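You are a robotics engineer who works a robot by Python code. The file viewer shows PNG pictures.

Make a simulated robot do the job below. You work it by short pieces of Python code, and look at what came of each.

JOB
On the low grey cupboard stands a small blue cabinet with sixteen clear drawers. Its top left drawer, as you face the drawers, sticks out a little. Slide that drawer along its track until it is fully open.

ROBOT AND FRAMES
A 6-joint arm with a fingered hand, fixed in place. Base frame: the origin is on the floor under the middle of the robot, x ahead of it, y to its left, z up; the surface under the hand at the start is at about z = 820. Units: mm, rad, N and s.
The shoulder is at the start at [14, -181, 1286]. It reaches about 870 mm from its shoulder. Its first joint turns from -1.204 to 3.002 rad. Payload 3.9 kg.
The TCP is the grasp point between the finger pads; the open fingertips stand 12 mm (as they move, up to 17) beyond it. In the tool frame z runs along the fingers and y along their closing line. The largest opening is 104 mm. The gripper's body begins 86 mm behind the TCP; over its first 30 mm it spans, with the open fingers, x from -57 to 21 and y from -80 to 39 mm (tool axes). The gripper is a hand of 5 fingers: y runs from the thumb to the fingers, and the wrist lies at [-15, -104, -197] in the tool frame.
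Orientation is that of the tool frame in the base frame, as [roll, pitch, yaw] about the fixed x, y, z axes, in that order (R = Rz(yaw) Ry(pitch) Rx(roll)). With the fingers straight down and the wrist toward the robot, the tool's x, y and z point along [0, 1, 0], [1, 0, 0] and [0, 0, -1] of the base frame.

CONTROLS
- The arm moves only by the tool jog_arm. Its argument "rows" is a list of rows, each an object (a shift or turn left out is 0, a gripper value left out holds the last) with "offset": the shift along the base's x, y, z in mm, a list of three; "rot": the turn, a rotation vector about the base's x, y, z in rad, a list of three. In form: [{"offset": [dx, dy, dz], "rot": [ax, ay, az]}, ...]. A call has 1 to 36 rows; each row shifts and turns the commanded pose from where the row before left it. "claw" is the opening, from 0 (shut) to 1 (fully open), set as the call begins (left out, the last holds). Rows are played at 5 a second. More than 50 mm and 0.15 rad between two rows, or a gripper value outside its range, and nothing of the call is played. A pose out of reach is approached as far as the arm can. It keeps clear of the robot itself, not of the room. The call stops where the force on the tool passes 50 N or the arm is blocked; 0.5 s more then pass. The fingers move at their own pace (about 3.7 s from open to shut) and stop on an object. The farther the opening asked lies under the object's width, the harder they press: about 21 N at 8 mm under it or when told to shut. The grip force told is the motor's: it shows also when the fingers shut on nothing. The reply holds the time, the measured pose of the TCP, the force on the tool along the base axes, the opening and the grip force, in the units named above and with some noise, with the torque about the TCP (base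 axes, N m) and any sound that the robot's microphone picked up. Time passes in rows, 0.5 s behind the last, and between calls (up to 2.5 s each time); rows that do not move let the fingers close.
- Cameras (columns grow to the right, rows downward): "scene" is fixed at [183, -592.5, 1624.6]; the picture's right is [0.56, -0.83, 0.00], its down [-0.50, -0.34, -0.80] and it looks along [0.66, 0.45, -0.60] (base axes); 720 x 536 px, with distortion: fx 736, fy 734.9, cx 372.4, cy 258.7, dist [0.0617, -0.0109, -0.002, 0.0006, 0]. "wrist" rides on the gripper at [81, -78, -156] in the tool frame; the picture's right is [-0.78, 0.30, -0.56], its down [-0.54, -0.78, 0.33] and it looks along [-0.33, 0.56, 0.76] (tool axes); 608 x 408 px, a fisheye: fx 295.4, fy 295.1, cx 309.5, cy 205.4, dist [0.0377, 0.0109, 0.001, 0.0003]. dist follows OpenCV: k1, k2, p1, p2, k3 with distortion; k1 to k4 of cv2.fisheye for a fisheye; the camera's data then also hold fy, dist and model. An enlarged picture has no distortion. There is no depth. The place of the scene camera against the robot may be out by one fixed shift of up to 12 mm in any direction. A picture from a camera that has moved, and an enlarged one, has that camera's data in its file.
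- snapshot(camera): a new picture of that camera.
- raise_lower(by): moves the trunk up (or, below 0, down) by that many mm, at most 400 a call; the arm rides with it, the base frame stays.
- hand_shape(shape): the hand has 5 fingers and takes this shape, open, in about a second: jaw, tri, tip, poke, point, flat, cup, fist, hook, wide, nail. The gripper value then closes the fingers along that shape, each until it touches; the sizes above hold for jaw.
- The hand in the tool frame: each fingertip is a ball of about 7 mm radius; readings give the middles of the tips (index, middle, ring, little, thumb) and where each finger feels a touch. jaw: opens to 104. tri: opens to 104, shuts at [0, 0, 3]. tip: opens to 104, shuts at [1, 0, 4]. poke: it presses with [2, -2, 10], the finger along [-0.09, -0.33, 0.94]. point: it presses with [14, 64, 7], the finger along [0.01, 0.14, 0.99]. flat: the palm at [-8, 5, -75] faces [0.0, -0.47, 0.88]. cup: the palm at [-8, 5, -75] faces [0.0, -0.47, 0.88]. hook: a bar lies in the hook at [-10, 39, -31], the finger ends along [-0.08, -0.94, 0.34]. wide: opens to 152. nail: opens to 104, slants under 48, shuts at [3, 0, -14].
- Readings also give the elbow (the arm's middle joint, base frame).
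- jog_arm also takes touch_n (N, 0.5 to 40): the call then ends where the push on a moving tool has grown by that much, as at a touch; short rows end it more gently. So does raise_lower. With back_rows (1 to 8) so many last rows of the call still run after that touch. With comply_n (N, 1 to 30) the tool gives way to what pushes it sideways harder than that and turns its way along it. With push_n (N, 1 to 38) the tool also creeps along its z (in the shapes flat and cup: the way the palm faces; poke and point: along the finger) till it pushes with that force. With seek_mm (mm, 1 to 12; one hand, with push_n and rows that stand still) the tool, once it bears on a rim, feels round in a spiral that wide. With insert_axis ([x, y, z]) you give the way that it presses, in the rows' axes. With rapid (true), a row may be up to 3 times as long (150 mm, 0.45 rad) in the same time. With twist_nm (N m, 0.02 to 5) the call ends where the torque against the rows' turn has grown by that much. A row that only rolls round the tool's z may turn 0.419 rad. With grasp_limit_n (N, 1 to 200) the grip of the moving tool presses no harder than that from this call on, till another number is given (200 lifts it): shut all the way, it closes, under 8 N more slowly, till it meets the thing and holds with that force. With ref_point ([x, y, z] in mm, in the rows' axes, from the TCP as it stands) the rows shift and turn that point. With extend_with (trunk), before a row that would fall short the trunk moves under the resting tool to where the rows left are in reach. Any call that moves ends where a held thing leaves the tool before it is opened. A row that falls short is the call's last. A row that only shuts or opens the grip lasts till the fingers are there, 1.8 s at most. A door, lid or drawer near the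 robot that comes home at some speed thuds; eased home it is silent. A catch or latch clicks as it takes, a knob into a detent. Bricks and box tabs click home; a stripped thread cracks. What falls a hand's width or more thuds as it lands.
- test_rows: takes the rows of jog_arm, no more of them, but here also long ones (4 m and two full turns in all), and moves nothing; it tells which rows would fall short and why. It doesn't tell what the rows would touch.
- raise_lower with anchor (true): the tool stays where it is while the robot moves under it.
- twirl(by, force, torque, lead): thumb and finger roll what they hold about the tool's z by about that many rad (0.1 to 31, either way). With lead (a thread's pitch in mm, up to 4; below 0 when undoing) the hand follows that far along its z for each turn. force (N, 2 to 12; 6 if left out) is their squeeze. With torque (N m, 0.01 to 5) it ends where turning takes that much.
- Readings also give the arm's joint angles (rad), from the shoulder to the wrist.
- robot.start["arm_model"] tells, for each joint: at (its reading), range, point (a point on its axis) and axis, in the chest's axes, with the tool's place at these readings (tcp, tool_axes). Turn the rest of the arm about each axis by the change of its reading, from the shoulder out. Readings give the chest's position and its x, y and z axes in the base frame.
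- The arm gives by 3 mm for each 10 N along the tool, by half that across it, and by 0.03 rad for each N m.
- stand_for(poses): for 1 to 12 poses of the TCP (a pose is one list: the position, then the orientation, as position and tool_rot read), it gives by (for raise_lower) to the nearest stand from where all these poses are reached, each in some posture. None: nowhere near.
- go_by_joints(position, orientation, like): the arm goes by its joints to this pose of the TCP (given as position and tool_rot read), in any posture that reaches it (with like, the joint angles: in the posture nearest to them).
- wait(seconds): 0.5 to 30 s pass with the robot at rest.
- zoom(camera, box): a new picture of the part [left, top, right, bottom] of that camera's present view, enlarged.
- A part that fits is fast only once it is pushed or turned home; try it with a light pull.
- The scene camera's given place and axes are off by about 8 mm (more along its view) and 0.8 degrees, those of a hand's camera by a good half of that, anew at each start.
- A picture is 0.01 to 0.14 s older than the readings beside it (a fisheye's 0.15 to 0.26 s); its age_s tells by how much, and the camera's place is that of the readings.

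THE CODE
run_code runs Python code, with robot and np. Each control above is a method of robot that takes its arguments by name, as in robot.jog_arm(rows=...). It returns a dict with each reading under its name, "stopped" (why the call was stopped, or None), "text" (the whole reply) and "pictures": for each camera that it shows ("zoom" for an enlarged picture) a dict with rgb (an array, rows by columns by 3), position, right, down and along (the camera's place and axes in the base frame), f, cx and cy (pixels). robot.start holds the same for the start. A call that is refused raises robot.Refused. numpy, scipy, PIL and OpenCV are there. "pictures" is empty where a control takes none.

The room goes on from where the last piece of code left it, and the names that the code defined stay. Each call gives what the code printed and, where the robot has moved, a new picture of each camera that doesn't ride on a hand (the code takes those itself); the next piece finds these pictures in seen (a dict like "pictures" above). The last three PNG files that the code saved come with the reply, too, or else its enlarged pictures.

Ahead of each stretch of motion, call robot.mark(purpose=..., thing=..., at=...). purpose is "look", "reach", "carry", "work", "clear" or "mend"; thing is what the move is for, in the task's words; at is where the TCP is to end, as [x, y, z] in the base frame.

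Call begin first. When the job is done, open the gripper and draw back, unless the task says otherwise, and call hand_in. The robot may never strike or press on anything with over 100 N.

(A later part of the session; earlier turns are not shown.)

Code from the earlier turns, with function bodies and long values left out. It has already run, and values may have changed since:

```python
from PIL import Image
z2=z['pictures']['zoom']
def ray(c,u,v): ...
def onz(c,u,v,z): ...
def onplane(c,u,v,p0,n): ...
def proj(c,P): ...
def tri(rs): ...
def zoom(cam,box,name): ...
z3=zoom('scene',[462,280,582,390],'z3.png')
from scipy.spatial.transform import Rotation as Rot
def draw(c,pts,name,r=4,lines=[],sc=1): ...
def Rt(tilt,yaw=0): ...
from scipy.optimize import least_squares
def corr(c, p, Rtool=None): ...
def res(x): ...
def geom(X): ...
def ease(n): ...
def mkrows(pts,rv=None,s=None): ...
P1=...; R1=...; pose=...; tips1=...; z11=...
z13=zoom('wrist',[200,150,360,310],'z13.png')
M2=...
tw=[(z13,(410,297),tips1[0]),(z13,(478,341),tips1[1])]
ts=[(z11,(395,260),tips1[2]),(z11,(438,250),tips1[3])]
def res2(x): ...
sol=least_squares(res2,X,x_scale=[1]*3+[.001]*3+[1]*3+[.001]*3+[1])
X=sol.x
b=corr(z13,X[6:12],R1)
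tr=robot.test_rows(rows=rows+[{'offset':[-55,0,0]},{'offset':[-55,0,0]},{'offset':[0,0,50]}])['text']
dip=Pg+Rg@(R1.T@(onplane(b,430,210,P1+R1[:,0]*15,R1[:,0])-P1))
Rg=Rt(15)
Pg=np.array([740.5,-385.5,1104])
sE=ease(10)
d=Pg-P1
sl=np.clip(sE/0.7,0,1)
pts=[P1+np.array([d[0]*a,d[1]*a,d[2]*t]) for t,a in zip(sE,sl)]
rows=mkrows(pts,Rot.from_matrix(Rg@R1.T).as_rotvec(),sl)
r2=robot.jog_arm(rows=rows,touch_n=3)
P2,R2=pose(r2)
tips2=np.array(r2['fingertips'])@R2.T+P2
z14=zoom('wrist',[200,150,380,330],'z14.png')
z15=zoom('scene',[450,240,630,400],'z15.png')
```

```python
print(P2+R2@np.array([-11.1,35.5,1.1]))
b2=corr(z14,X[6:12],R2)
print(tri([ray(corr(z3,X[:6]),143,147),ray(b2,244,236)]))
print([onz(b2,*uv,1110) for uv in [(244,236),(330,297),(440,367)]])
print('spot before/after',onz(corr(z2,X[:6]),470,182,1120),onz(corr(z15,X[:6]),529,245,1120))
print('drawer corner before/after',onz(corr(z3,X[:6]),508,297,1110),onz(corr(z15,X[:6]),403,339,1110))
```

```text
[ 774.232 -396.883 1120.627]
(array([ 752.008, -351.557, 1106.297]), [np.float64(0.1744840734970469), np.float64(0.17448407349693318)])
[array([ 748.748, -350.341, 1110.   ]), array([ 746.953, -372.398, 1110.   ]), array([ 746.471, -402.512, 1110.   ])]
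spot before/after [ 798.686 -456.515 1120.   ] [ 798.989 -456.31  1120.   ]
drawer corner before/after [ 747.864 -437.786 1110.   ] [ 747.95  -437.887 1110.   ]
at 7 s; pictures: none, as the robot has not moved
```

```python
rows=[{'offset':[-2.5,0,-2]},{'offset':[-1.5,0,-3.5]},{'offset':[-2,0,-3.5]},{'offset':[-3.5,0,-2]}]+[{'offset':[-4.5,0,0]}]*9+[{'offset':[-2.5,0,0]}]*16
robot.mark(purpose='work',thing='top left drawer',at=[650,-386,1101])
r3=robot.jog_arm(rows=rows,touch_n=4);print(r3['text'])
P3,R3=pose(r3);tips3=np.array(r3['fingertips'])@R3.T+P3;print(tips3)
z16=zoom('wrist',[190,110,410,330],'z16.png')
z17=zoom('scene',[400,250,620,440],'z17.png')
```

```text
t: 13.2
position: [648.7, -385.1, 1101.5]
tool_rot: [2.873, -0.003, 1.572]
ft_force: [0.4, -0.2, 0.0]
ft_torque: [0.0, 0.03, 0.0]
grip_width: 19.9
gripper_force: 0.1
shape: jaw
fingertips: [[5.7, 17.6, 4.6], [-11.0, 17.5, 3.6], [-26.8, 18.8, 0.8], [-42.3, 19.5, -11.7], [-0.1, -17.3, 3.2]]
joint angles: [0.791, 0.412, 0.0, 1.499, 0.417, -1.367, -0.03]
elbow: [248.7, -312.3, 1091.8]
joints allow a turn about the tool's z of: [2.094, -1.222]
trunk travel left (down, up): [-389.0, 69.0]
chest position: [-25.0, -4.7, 1285.1]
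chest axes: [[0.9999, 0.0, -0.0152], [0.0, 1.0, 0.0032], [0.0152, -0.0032, 0.9999]]
[[ 666.883 -379.379 1101.753]
 [ 666.541 -396.082 1102.64 ]
 [ 667.07  -411.89  1105.637]
 [ 664.447 -427.43  1117.828]
 [ 632.87  -385.196 1093.823]]
at 13 s; pictures: scene, z16.png, z17.png
```

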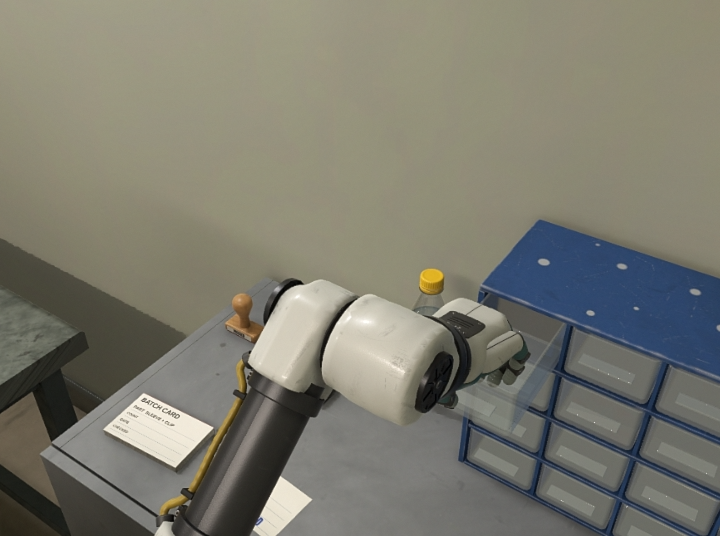

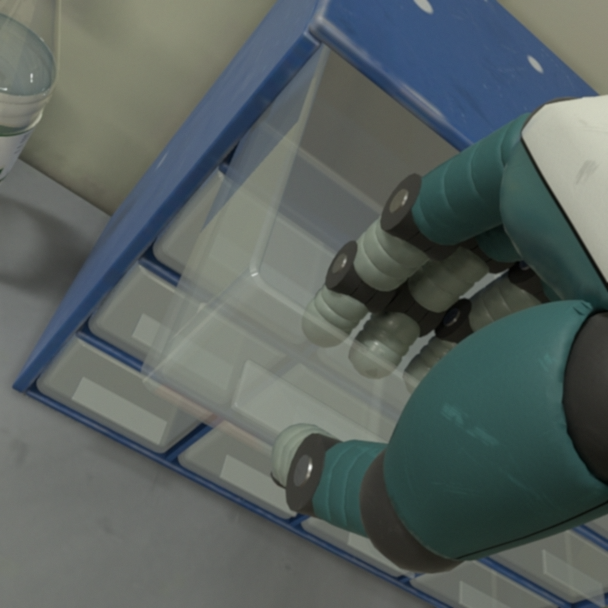

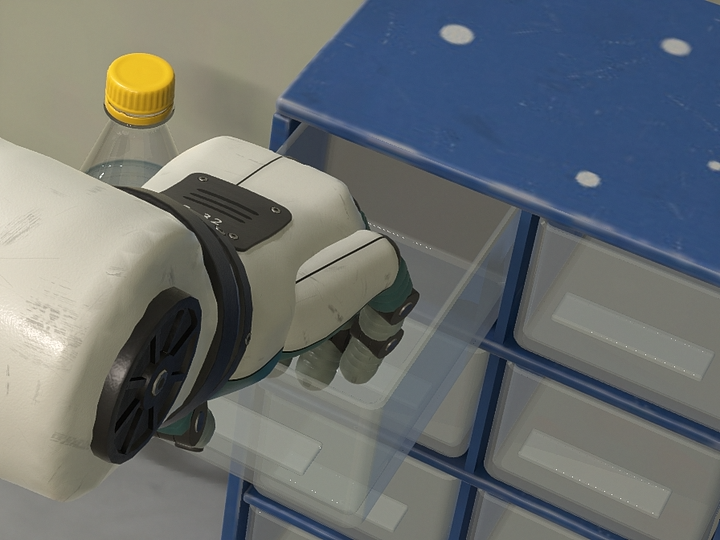

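```python
a=corr(z17,X[:6]);b3=corr(z16,X[6:12],R3)
print('front right corner',onz(a,378,407,1110),'side at cabinet',onz(a,512,209,1110))
print('front left',onz(b3,254,274,1110),onz(b3,325,47,1110))
print('tab',onz(a,321,444,1085), onz(corr(z3,X[:6]),417,362,1085))
print('spot',onz(a,588,179,1120))
z18=zoom('wrist',[255,110,375,230],'z18.png')
z19=zoom('scene',[475,280,585,370],'z19.png')
for c,nm in[(z18,'z18.png'),(z19,'z19.png')]:
    im=np.clip((c['rgb'].astype(float)-45)*2.6,0,255).astype(np.uint8);Image.fromarray(im).save(nm)
```

```text
front right corner [ 660.898 -438.351 1110.   ] side at cabinet [ 778.815 -437.087 1110.   ]
front left [ 661.001 -350.02  1110.   ] [ 779.884 -348.479 1110.   ]
tab [ 657.697 -422.15  1085.   ] [ 745.419 -422.289 1085.   ]
spot [ 798.695 -456.786 1120.   ]
at 13 s; pictures: z18.png, z19.png
```

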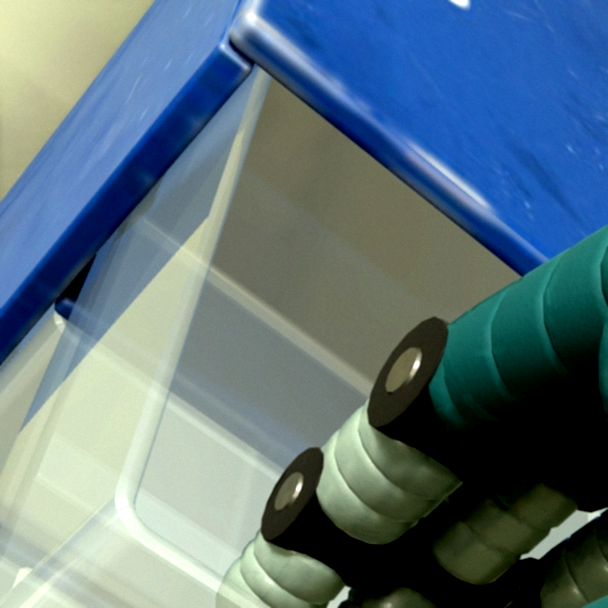

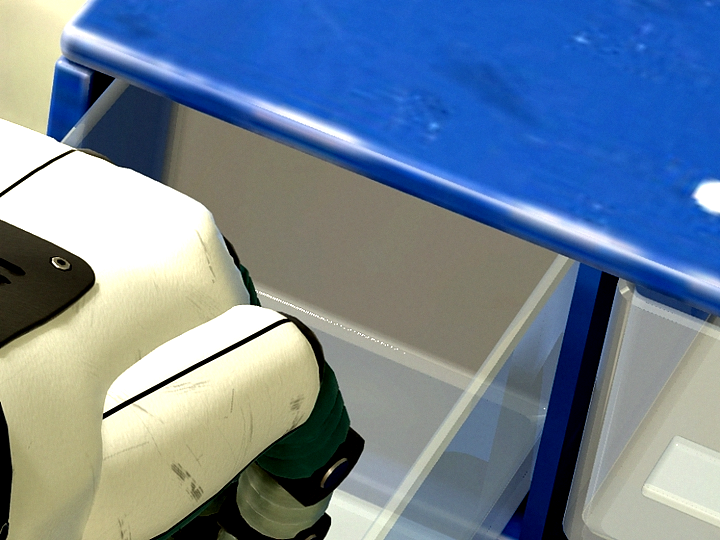

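```python
a=corr(z19,X[:6]);b4=corr(z18,X[6:12],R3)
print('back bottom scene',onz(a,350,325,1050),onz(a,270,295,1050),'wrist',onz(b4,300,340,1050),onz(b4,150,232,1050))
print('back left vertical',onplane(a,172,130,[0,-350,0],[0,1,0]))
print('rim side',[onplane(corr(z17,X[:6]),*uv,[0,-438,0],[0,1,0]) for uv in [(512,209),(450,303),(390,394)]])
```

```text
back bottom scene [ 808.34  -393.005 1050.   ] [ 807.498 -376.702 1050.   ] wrist [ 805.898 -400.803 1050.   ] [ 805.56  -357.354 1050.   ]
back left vertical [ 813.332 -350.    1074.693]
rim side [array([ 775.289, -438.   , 1113.036]), array([ 720.594, -438.   , 1109.372]), array([ 672.168, -438.   , 1106.106])]
at 13 s; pictures: none, as the robot has not moved
```

```python
z20=zoom('scene',[462,280,582,390],'z20.png')
A=np.concatenate([z3['rgb'][170:420,420:640],z20['rgb'][170:420,420:640],((z3['rgb'].astype(int)+z20['rgb'])//2).astype(np.uint8)[170:420,420:640]],1)
Image.fromarray(np.clip((A.astype(float)-45)*2.4,0,255).astype(np.uint8)).resize((1320,500)).save('cmp.png')
```

```text
at 13 s; pictures: z20.png, cmp.png
```

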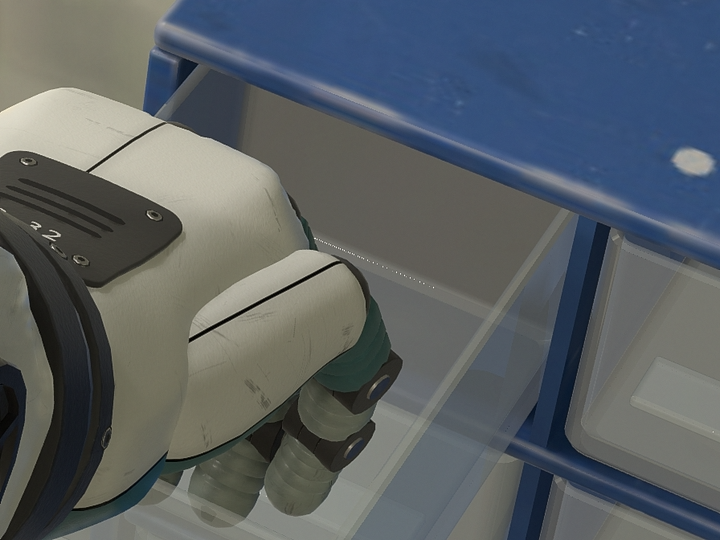

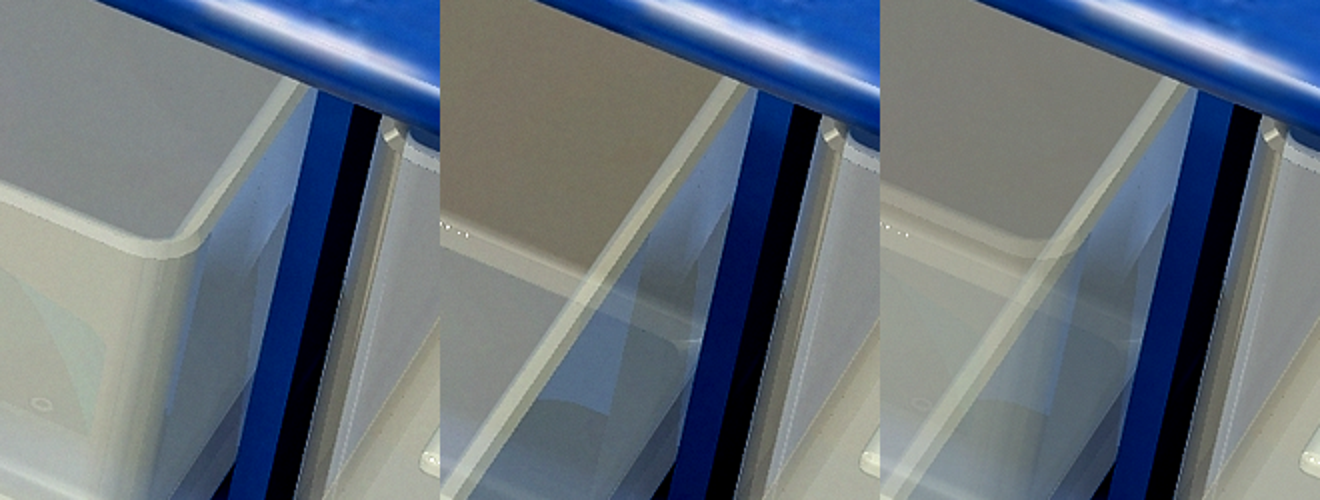

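```python
robot.mark(purpose='work',thing='top left drawer',at=[629,-385,1101])
r4=robot.jog_arm(rows=[{'offset':[-2,0,0]}]*10,touch_n=3);print(r4['text'])
P4,R4=pose(r4);tips4=np.array(r4['fingertips'])@R4.T+P4;print(tips4)
z21=zoom('wrist',[190,110,410,330],'z21.png')
z22=zoom('scene',[400,250,620,440],'z22.png')
```

```text
t: 15.2
position: [641.3, -385.0, 1100.7]
tool_rot: [2.875, -0.003, 1.572]
ft_force: [4.3, -0.3, 0.2]
ft_torque: [0.01, 0.02, 0.06]
grip_width: 20.6
gripper_force: 0.0
shape: jaw
fingertips: [[5.7, 17.6, 4.6], [-10.4, 19.0, 4.3], [-28.1, 19.5, 0.4], [-42.3, 19.5, -11.7], [0.4, -18.5, 2.4]]
touch: [[5.8, 13.5, 3.2], [-11.1, 13.0, 2.8], [-27.2, 13.4, -0.9], -, -]
joint angles: [0.761, 0.431, 0.0, 1.546, 0.433, -1.381, -0.01]
elbow: [240.3, -316.7, 1088.0]
joints allow a turn about the tool's z of: [2.269, -1.222]
trunk travel left (down, up): [-389.0, 69.0]
chest position: [-22.7, -4.1, 1285.6]
chest axes: [[0.9999, 0.0, -0.016], [0.0, 1.0, 0.0031], [0.016, -0.0031, 0.9999]]
stopped in row 7: the force on the tool changed by as much as was asked; the commanded pose now lies on the row's line, as far along as the tool got
[[ 659.483 -379.279 1100.916]
 [ 660.774 -395.379 1101.526]
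 [ 660.25  -413.091 1105.367]
 [ 657.08  -427.33  1116.997]
 [ 624.085 -384.599 1093.512]]
at 15 s; pictures: scene, z21.png, z22.png
```

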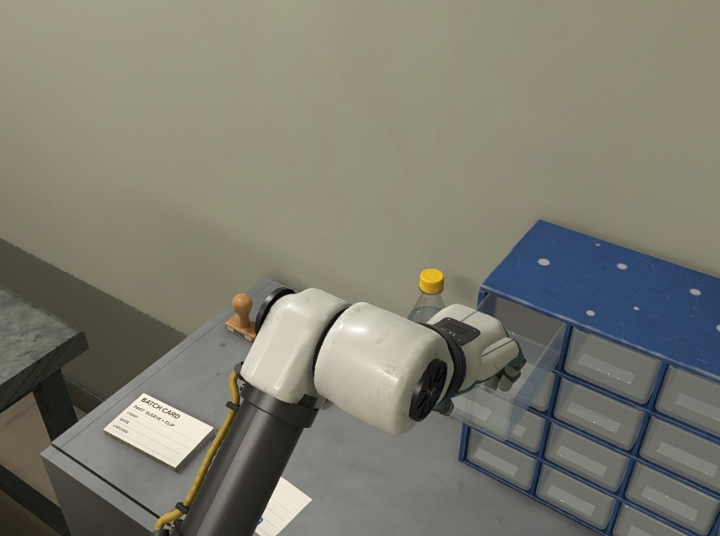

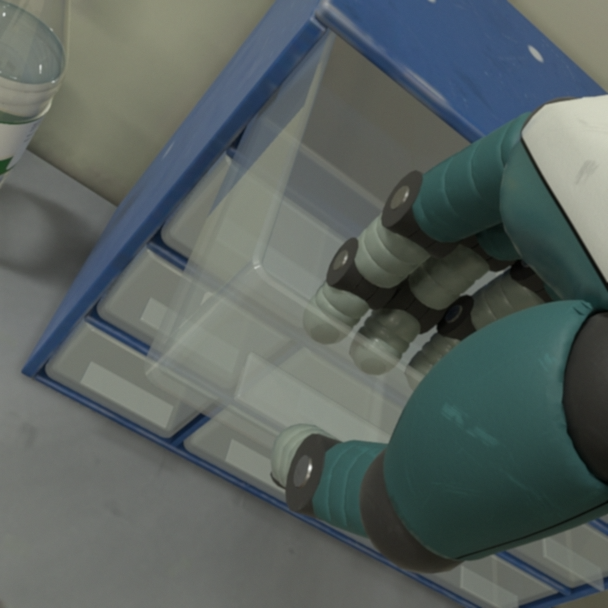

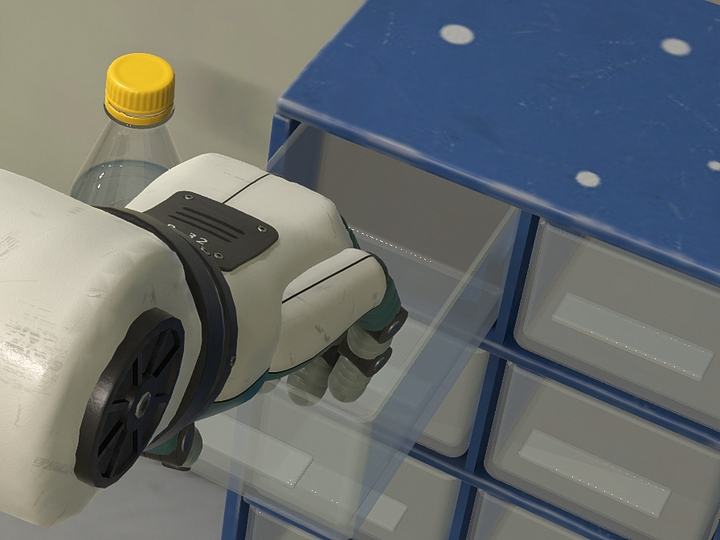

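```python
a=corr(z22,X[:6]);print('tab at stop',onz(a,312,456,1085))
Pa=P4+np.array([3,0,4.]);Pe=np.array([590,-370,1205.]);C=Pa+np.array([3,0,80.])
tt=np.arange(14)/13;sE=0.35*(2*tt-tt**2)+0.65*(tt*tt*(3-2*tt))
pts=[P4,P4+np.array([2,0,0.5])]+[(1-t)**2*Pa+2*t*(1-t)*C+t*t*Pe for t in sE]
rows=mkrows(pts)
tr=robot.test_rows(rows=rows)['text'];print(tr)
if tr.startswith('every row'):
    robot.mark(purpose='clear',thing='top left drawer',at=[float(v) for v in Pe])
    r5=robot.jog_arm(rows=rows,claw=1.0);print(r5['text'])
    w5=robot.snapshot(camera='wrist')['pictures']['wrist'];draw(w5,[],'w5.png',sc=2)
    z23=zoom('scene',[400,250,620,440],'z23.png')
```

```text
tab at stop [ 651.139 -422.028 1085.   ]
every row is in reach
fingertips at the last pose, as now bent (base frame): [[607.0, -364.0, 1206.0], [607.0, -381.0, 1206.0], [606.0, -398.0, 1210.0], [604.0, -412.0, 1222.0], [571.0, -370.0, 1197.0]]
t: 18.7
position: [588.0, -369.7, 1204.6]
tool_rot: [2.873, -0.003, 1.572]
ft_force: [-0.8, 0.4, 0.4]
ft_torque: [-0.02, 0.02, 0.0]
grip_width: 96.3
gripper_force: 0.0
shape: jaw
fingertips: [[6.2, 59.4, 3.0], [-10.9, 59.1, 4.1], [-28.3, 59.3, -0.7], [-43.0, 54.3, -17.5], [0.6, -58.1, 2.5]]
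joint angles: [0.871, 0.485, 0.0, 1.778, 0.489, -1.696, 0.098]
elbow: [255.2, -333.6, 1117.9]
joints allow a turn about the tool's z of: [1.571, -1.222]
trunk travel left (down, up): [-389.0, 69.0]
chest position: [-24.7, -4.4, 1286.0]
chest axes: [[0.9999, 0.0001, -0.0151], [0.0, 1.0, 0.0031], [0.0151, -0.0031, 0.9999]]
at 20 s; pictures: scene, w5.png, z23.png
```

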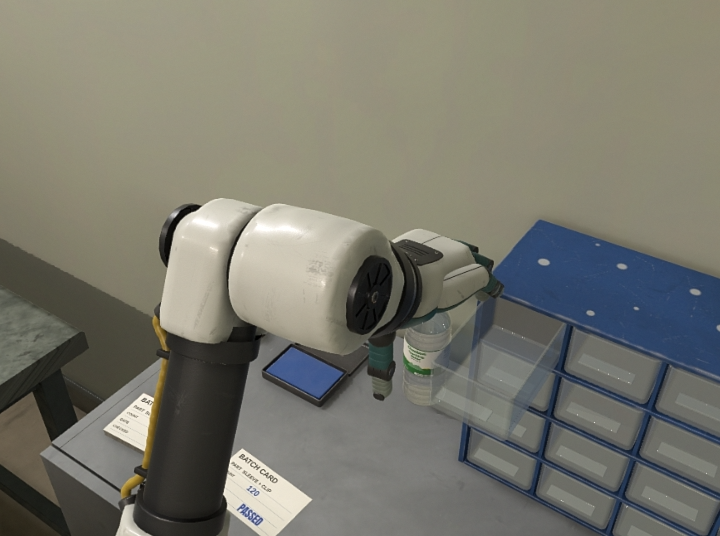

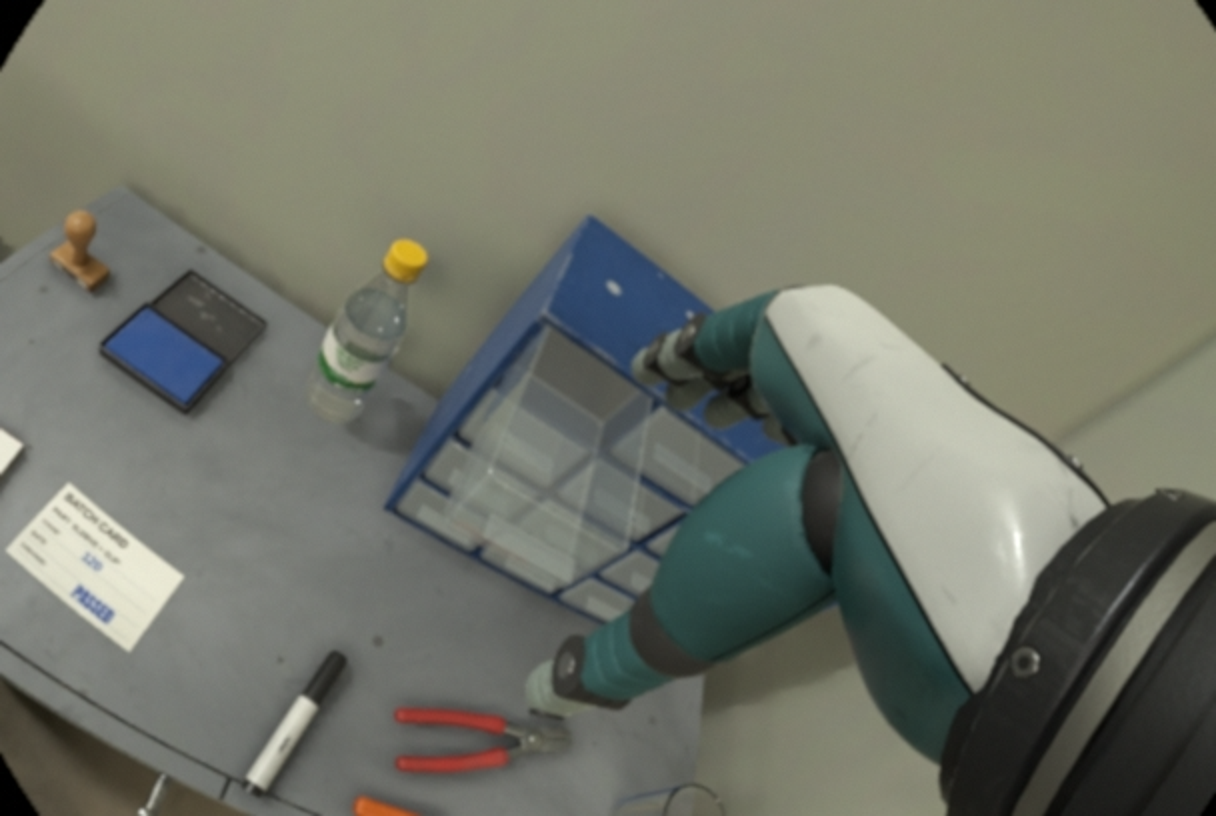

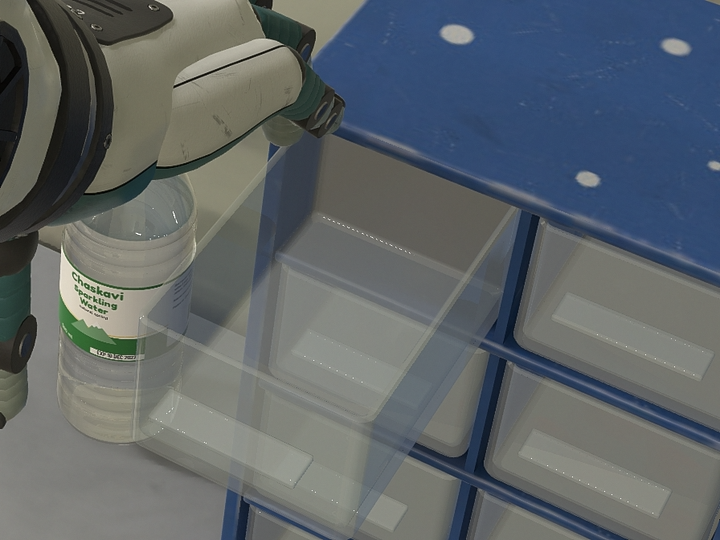

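Request:
hand_in()

```text
Handed in.
```

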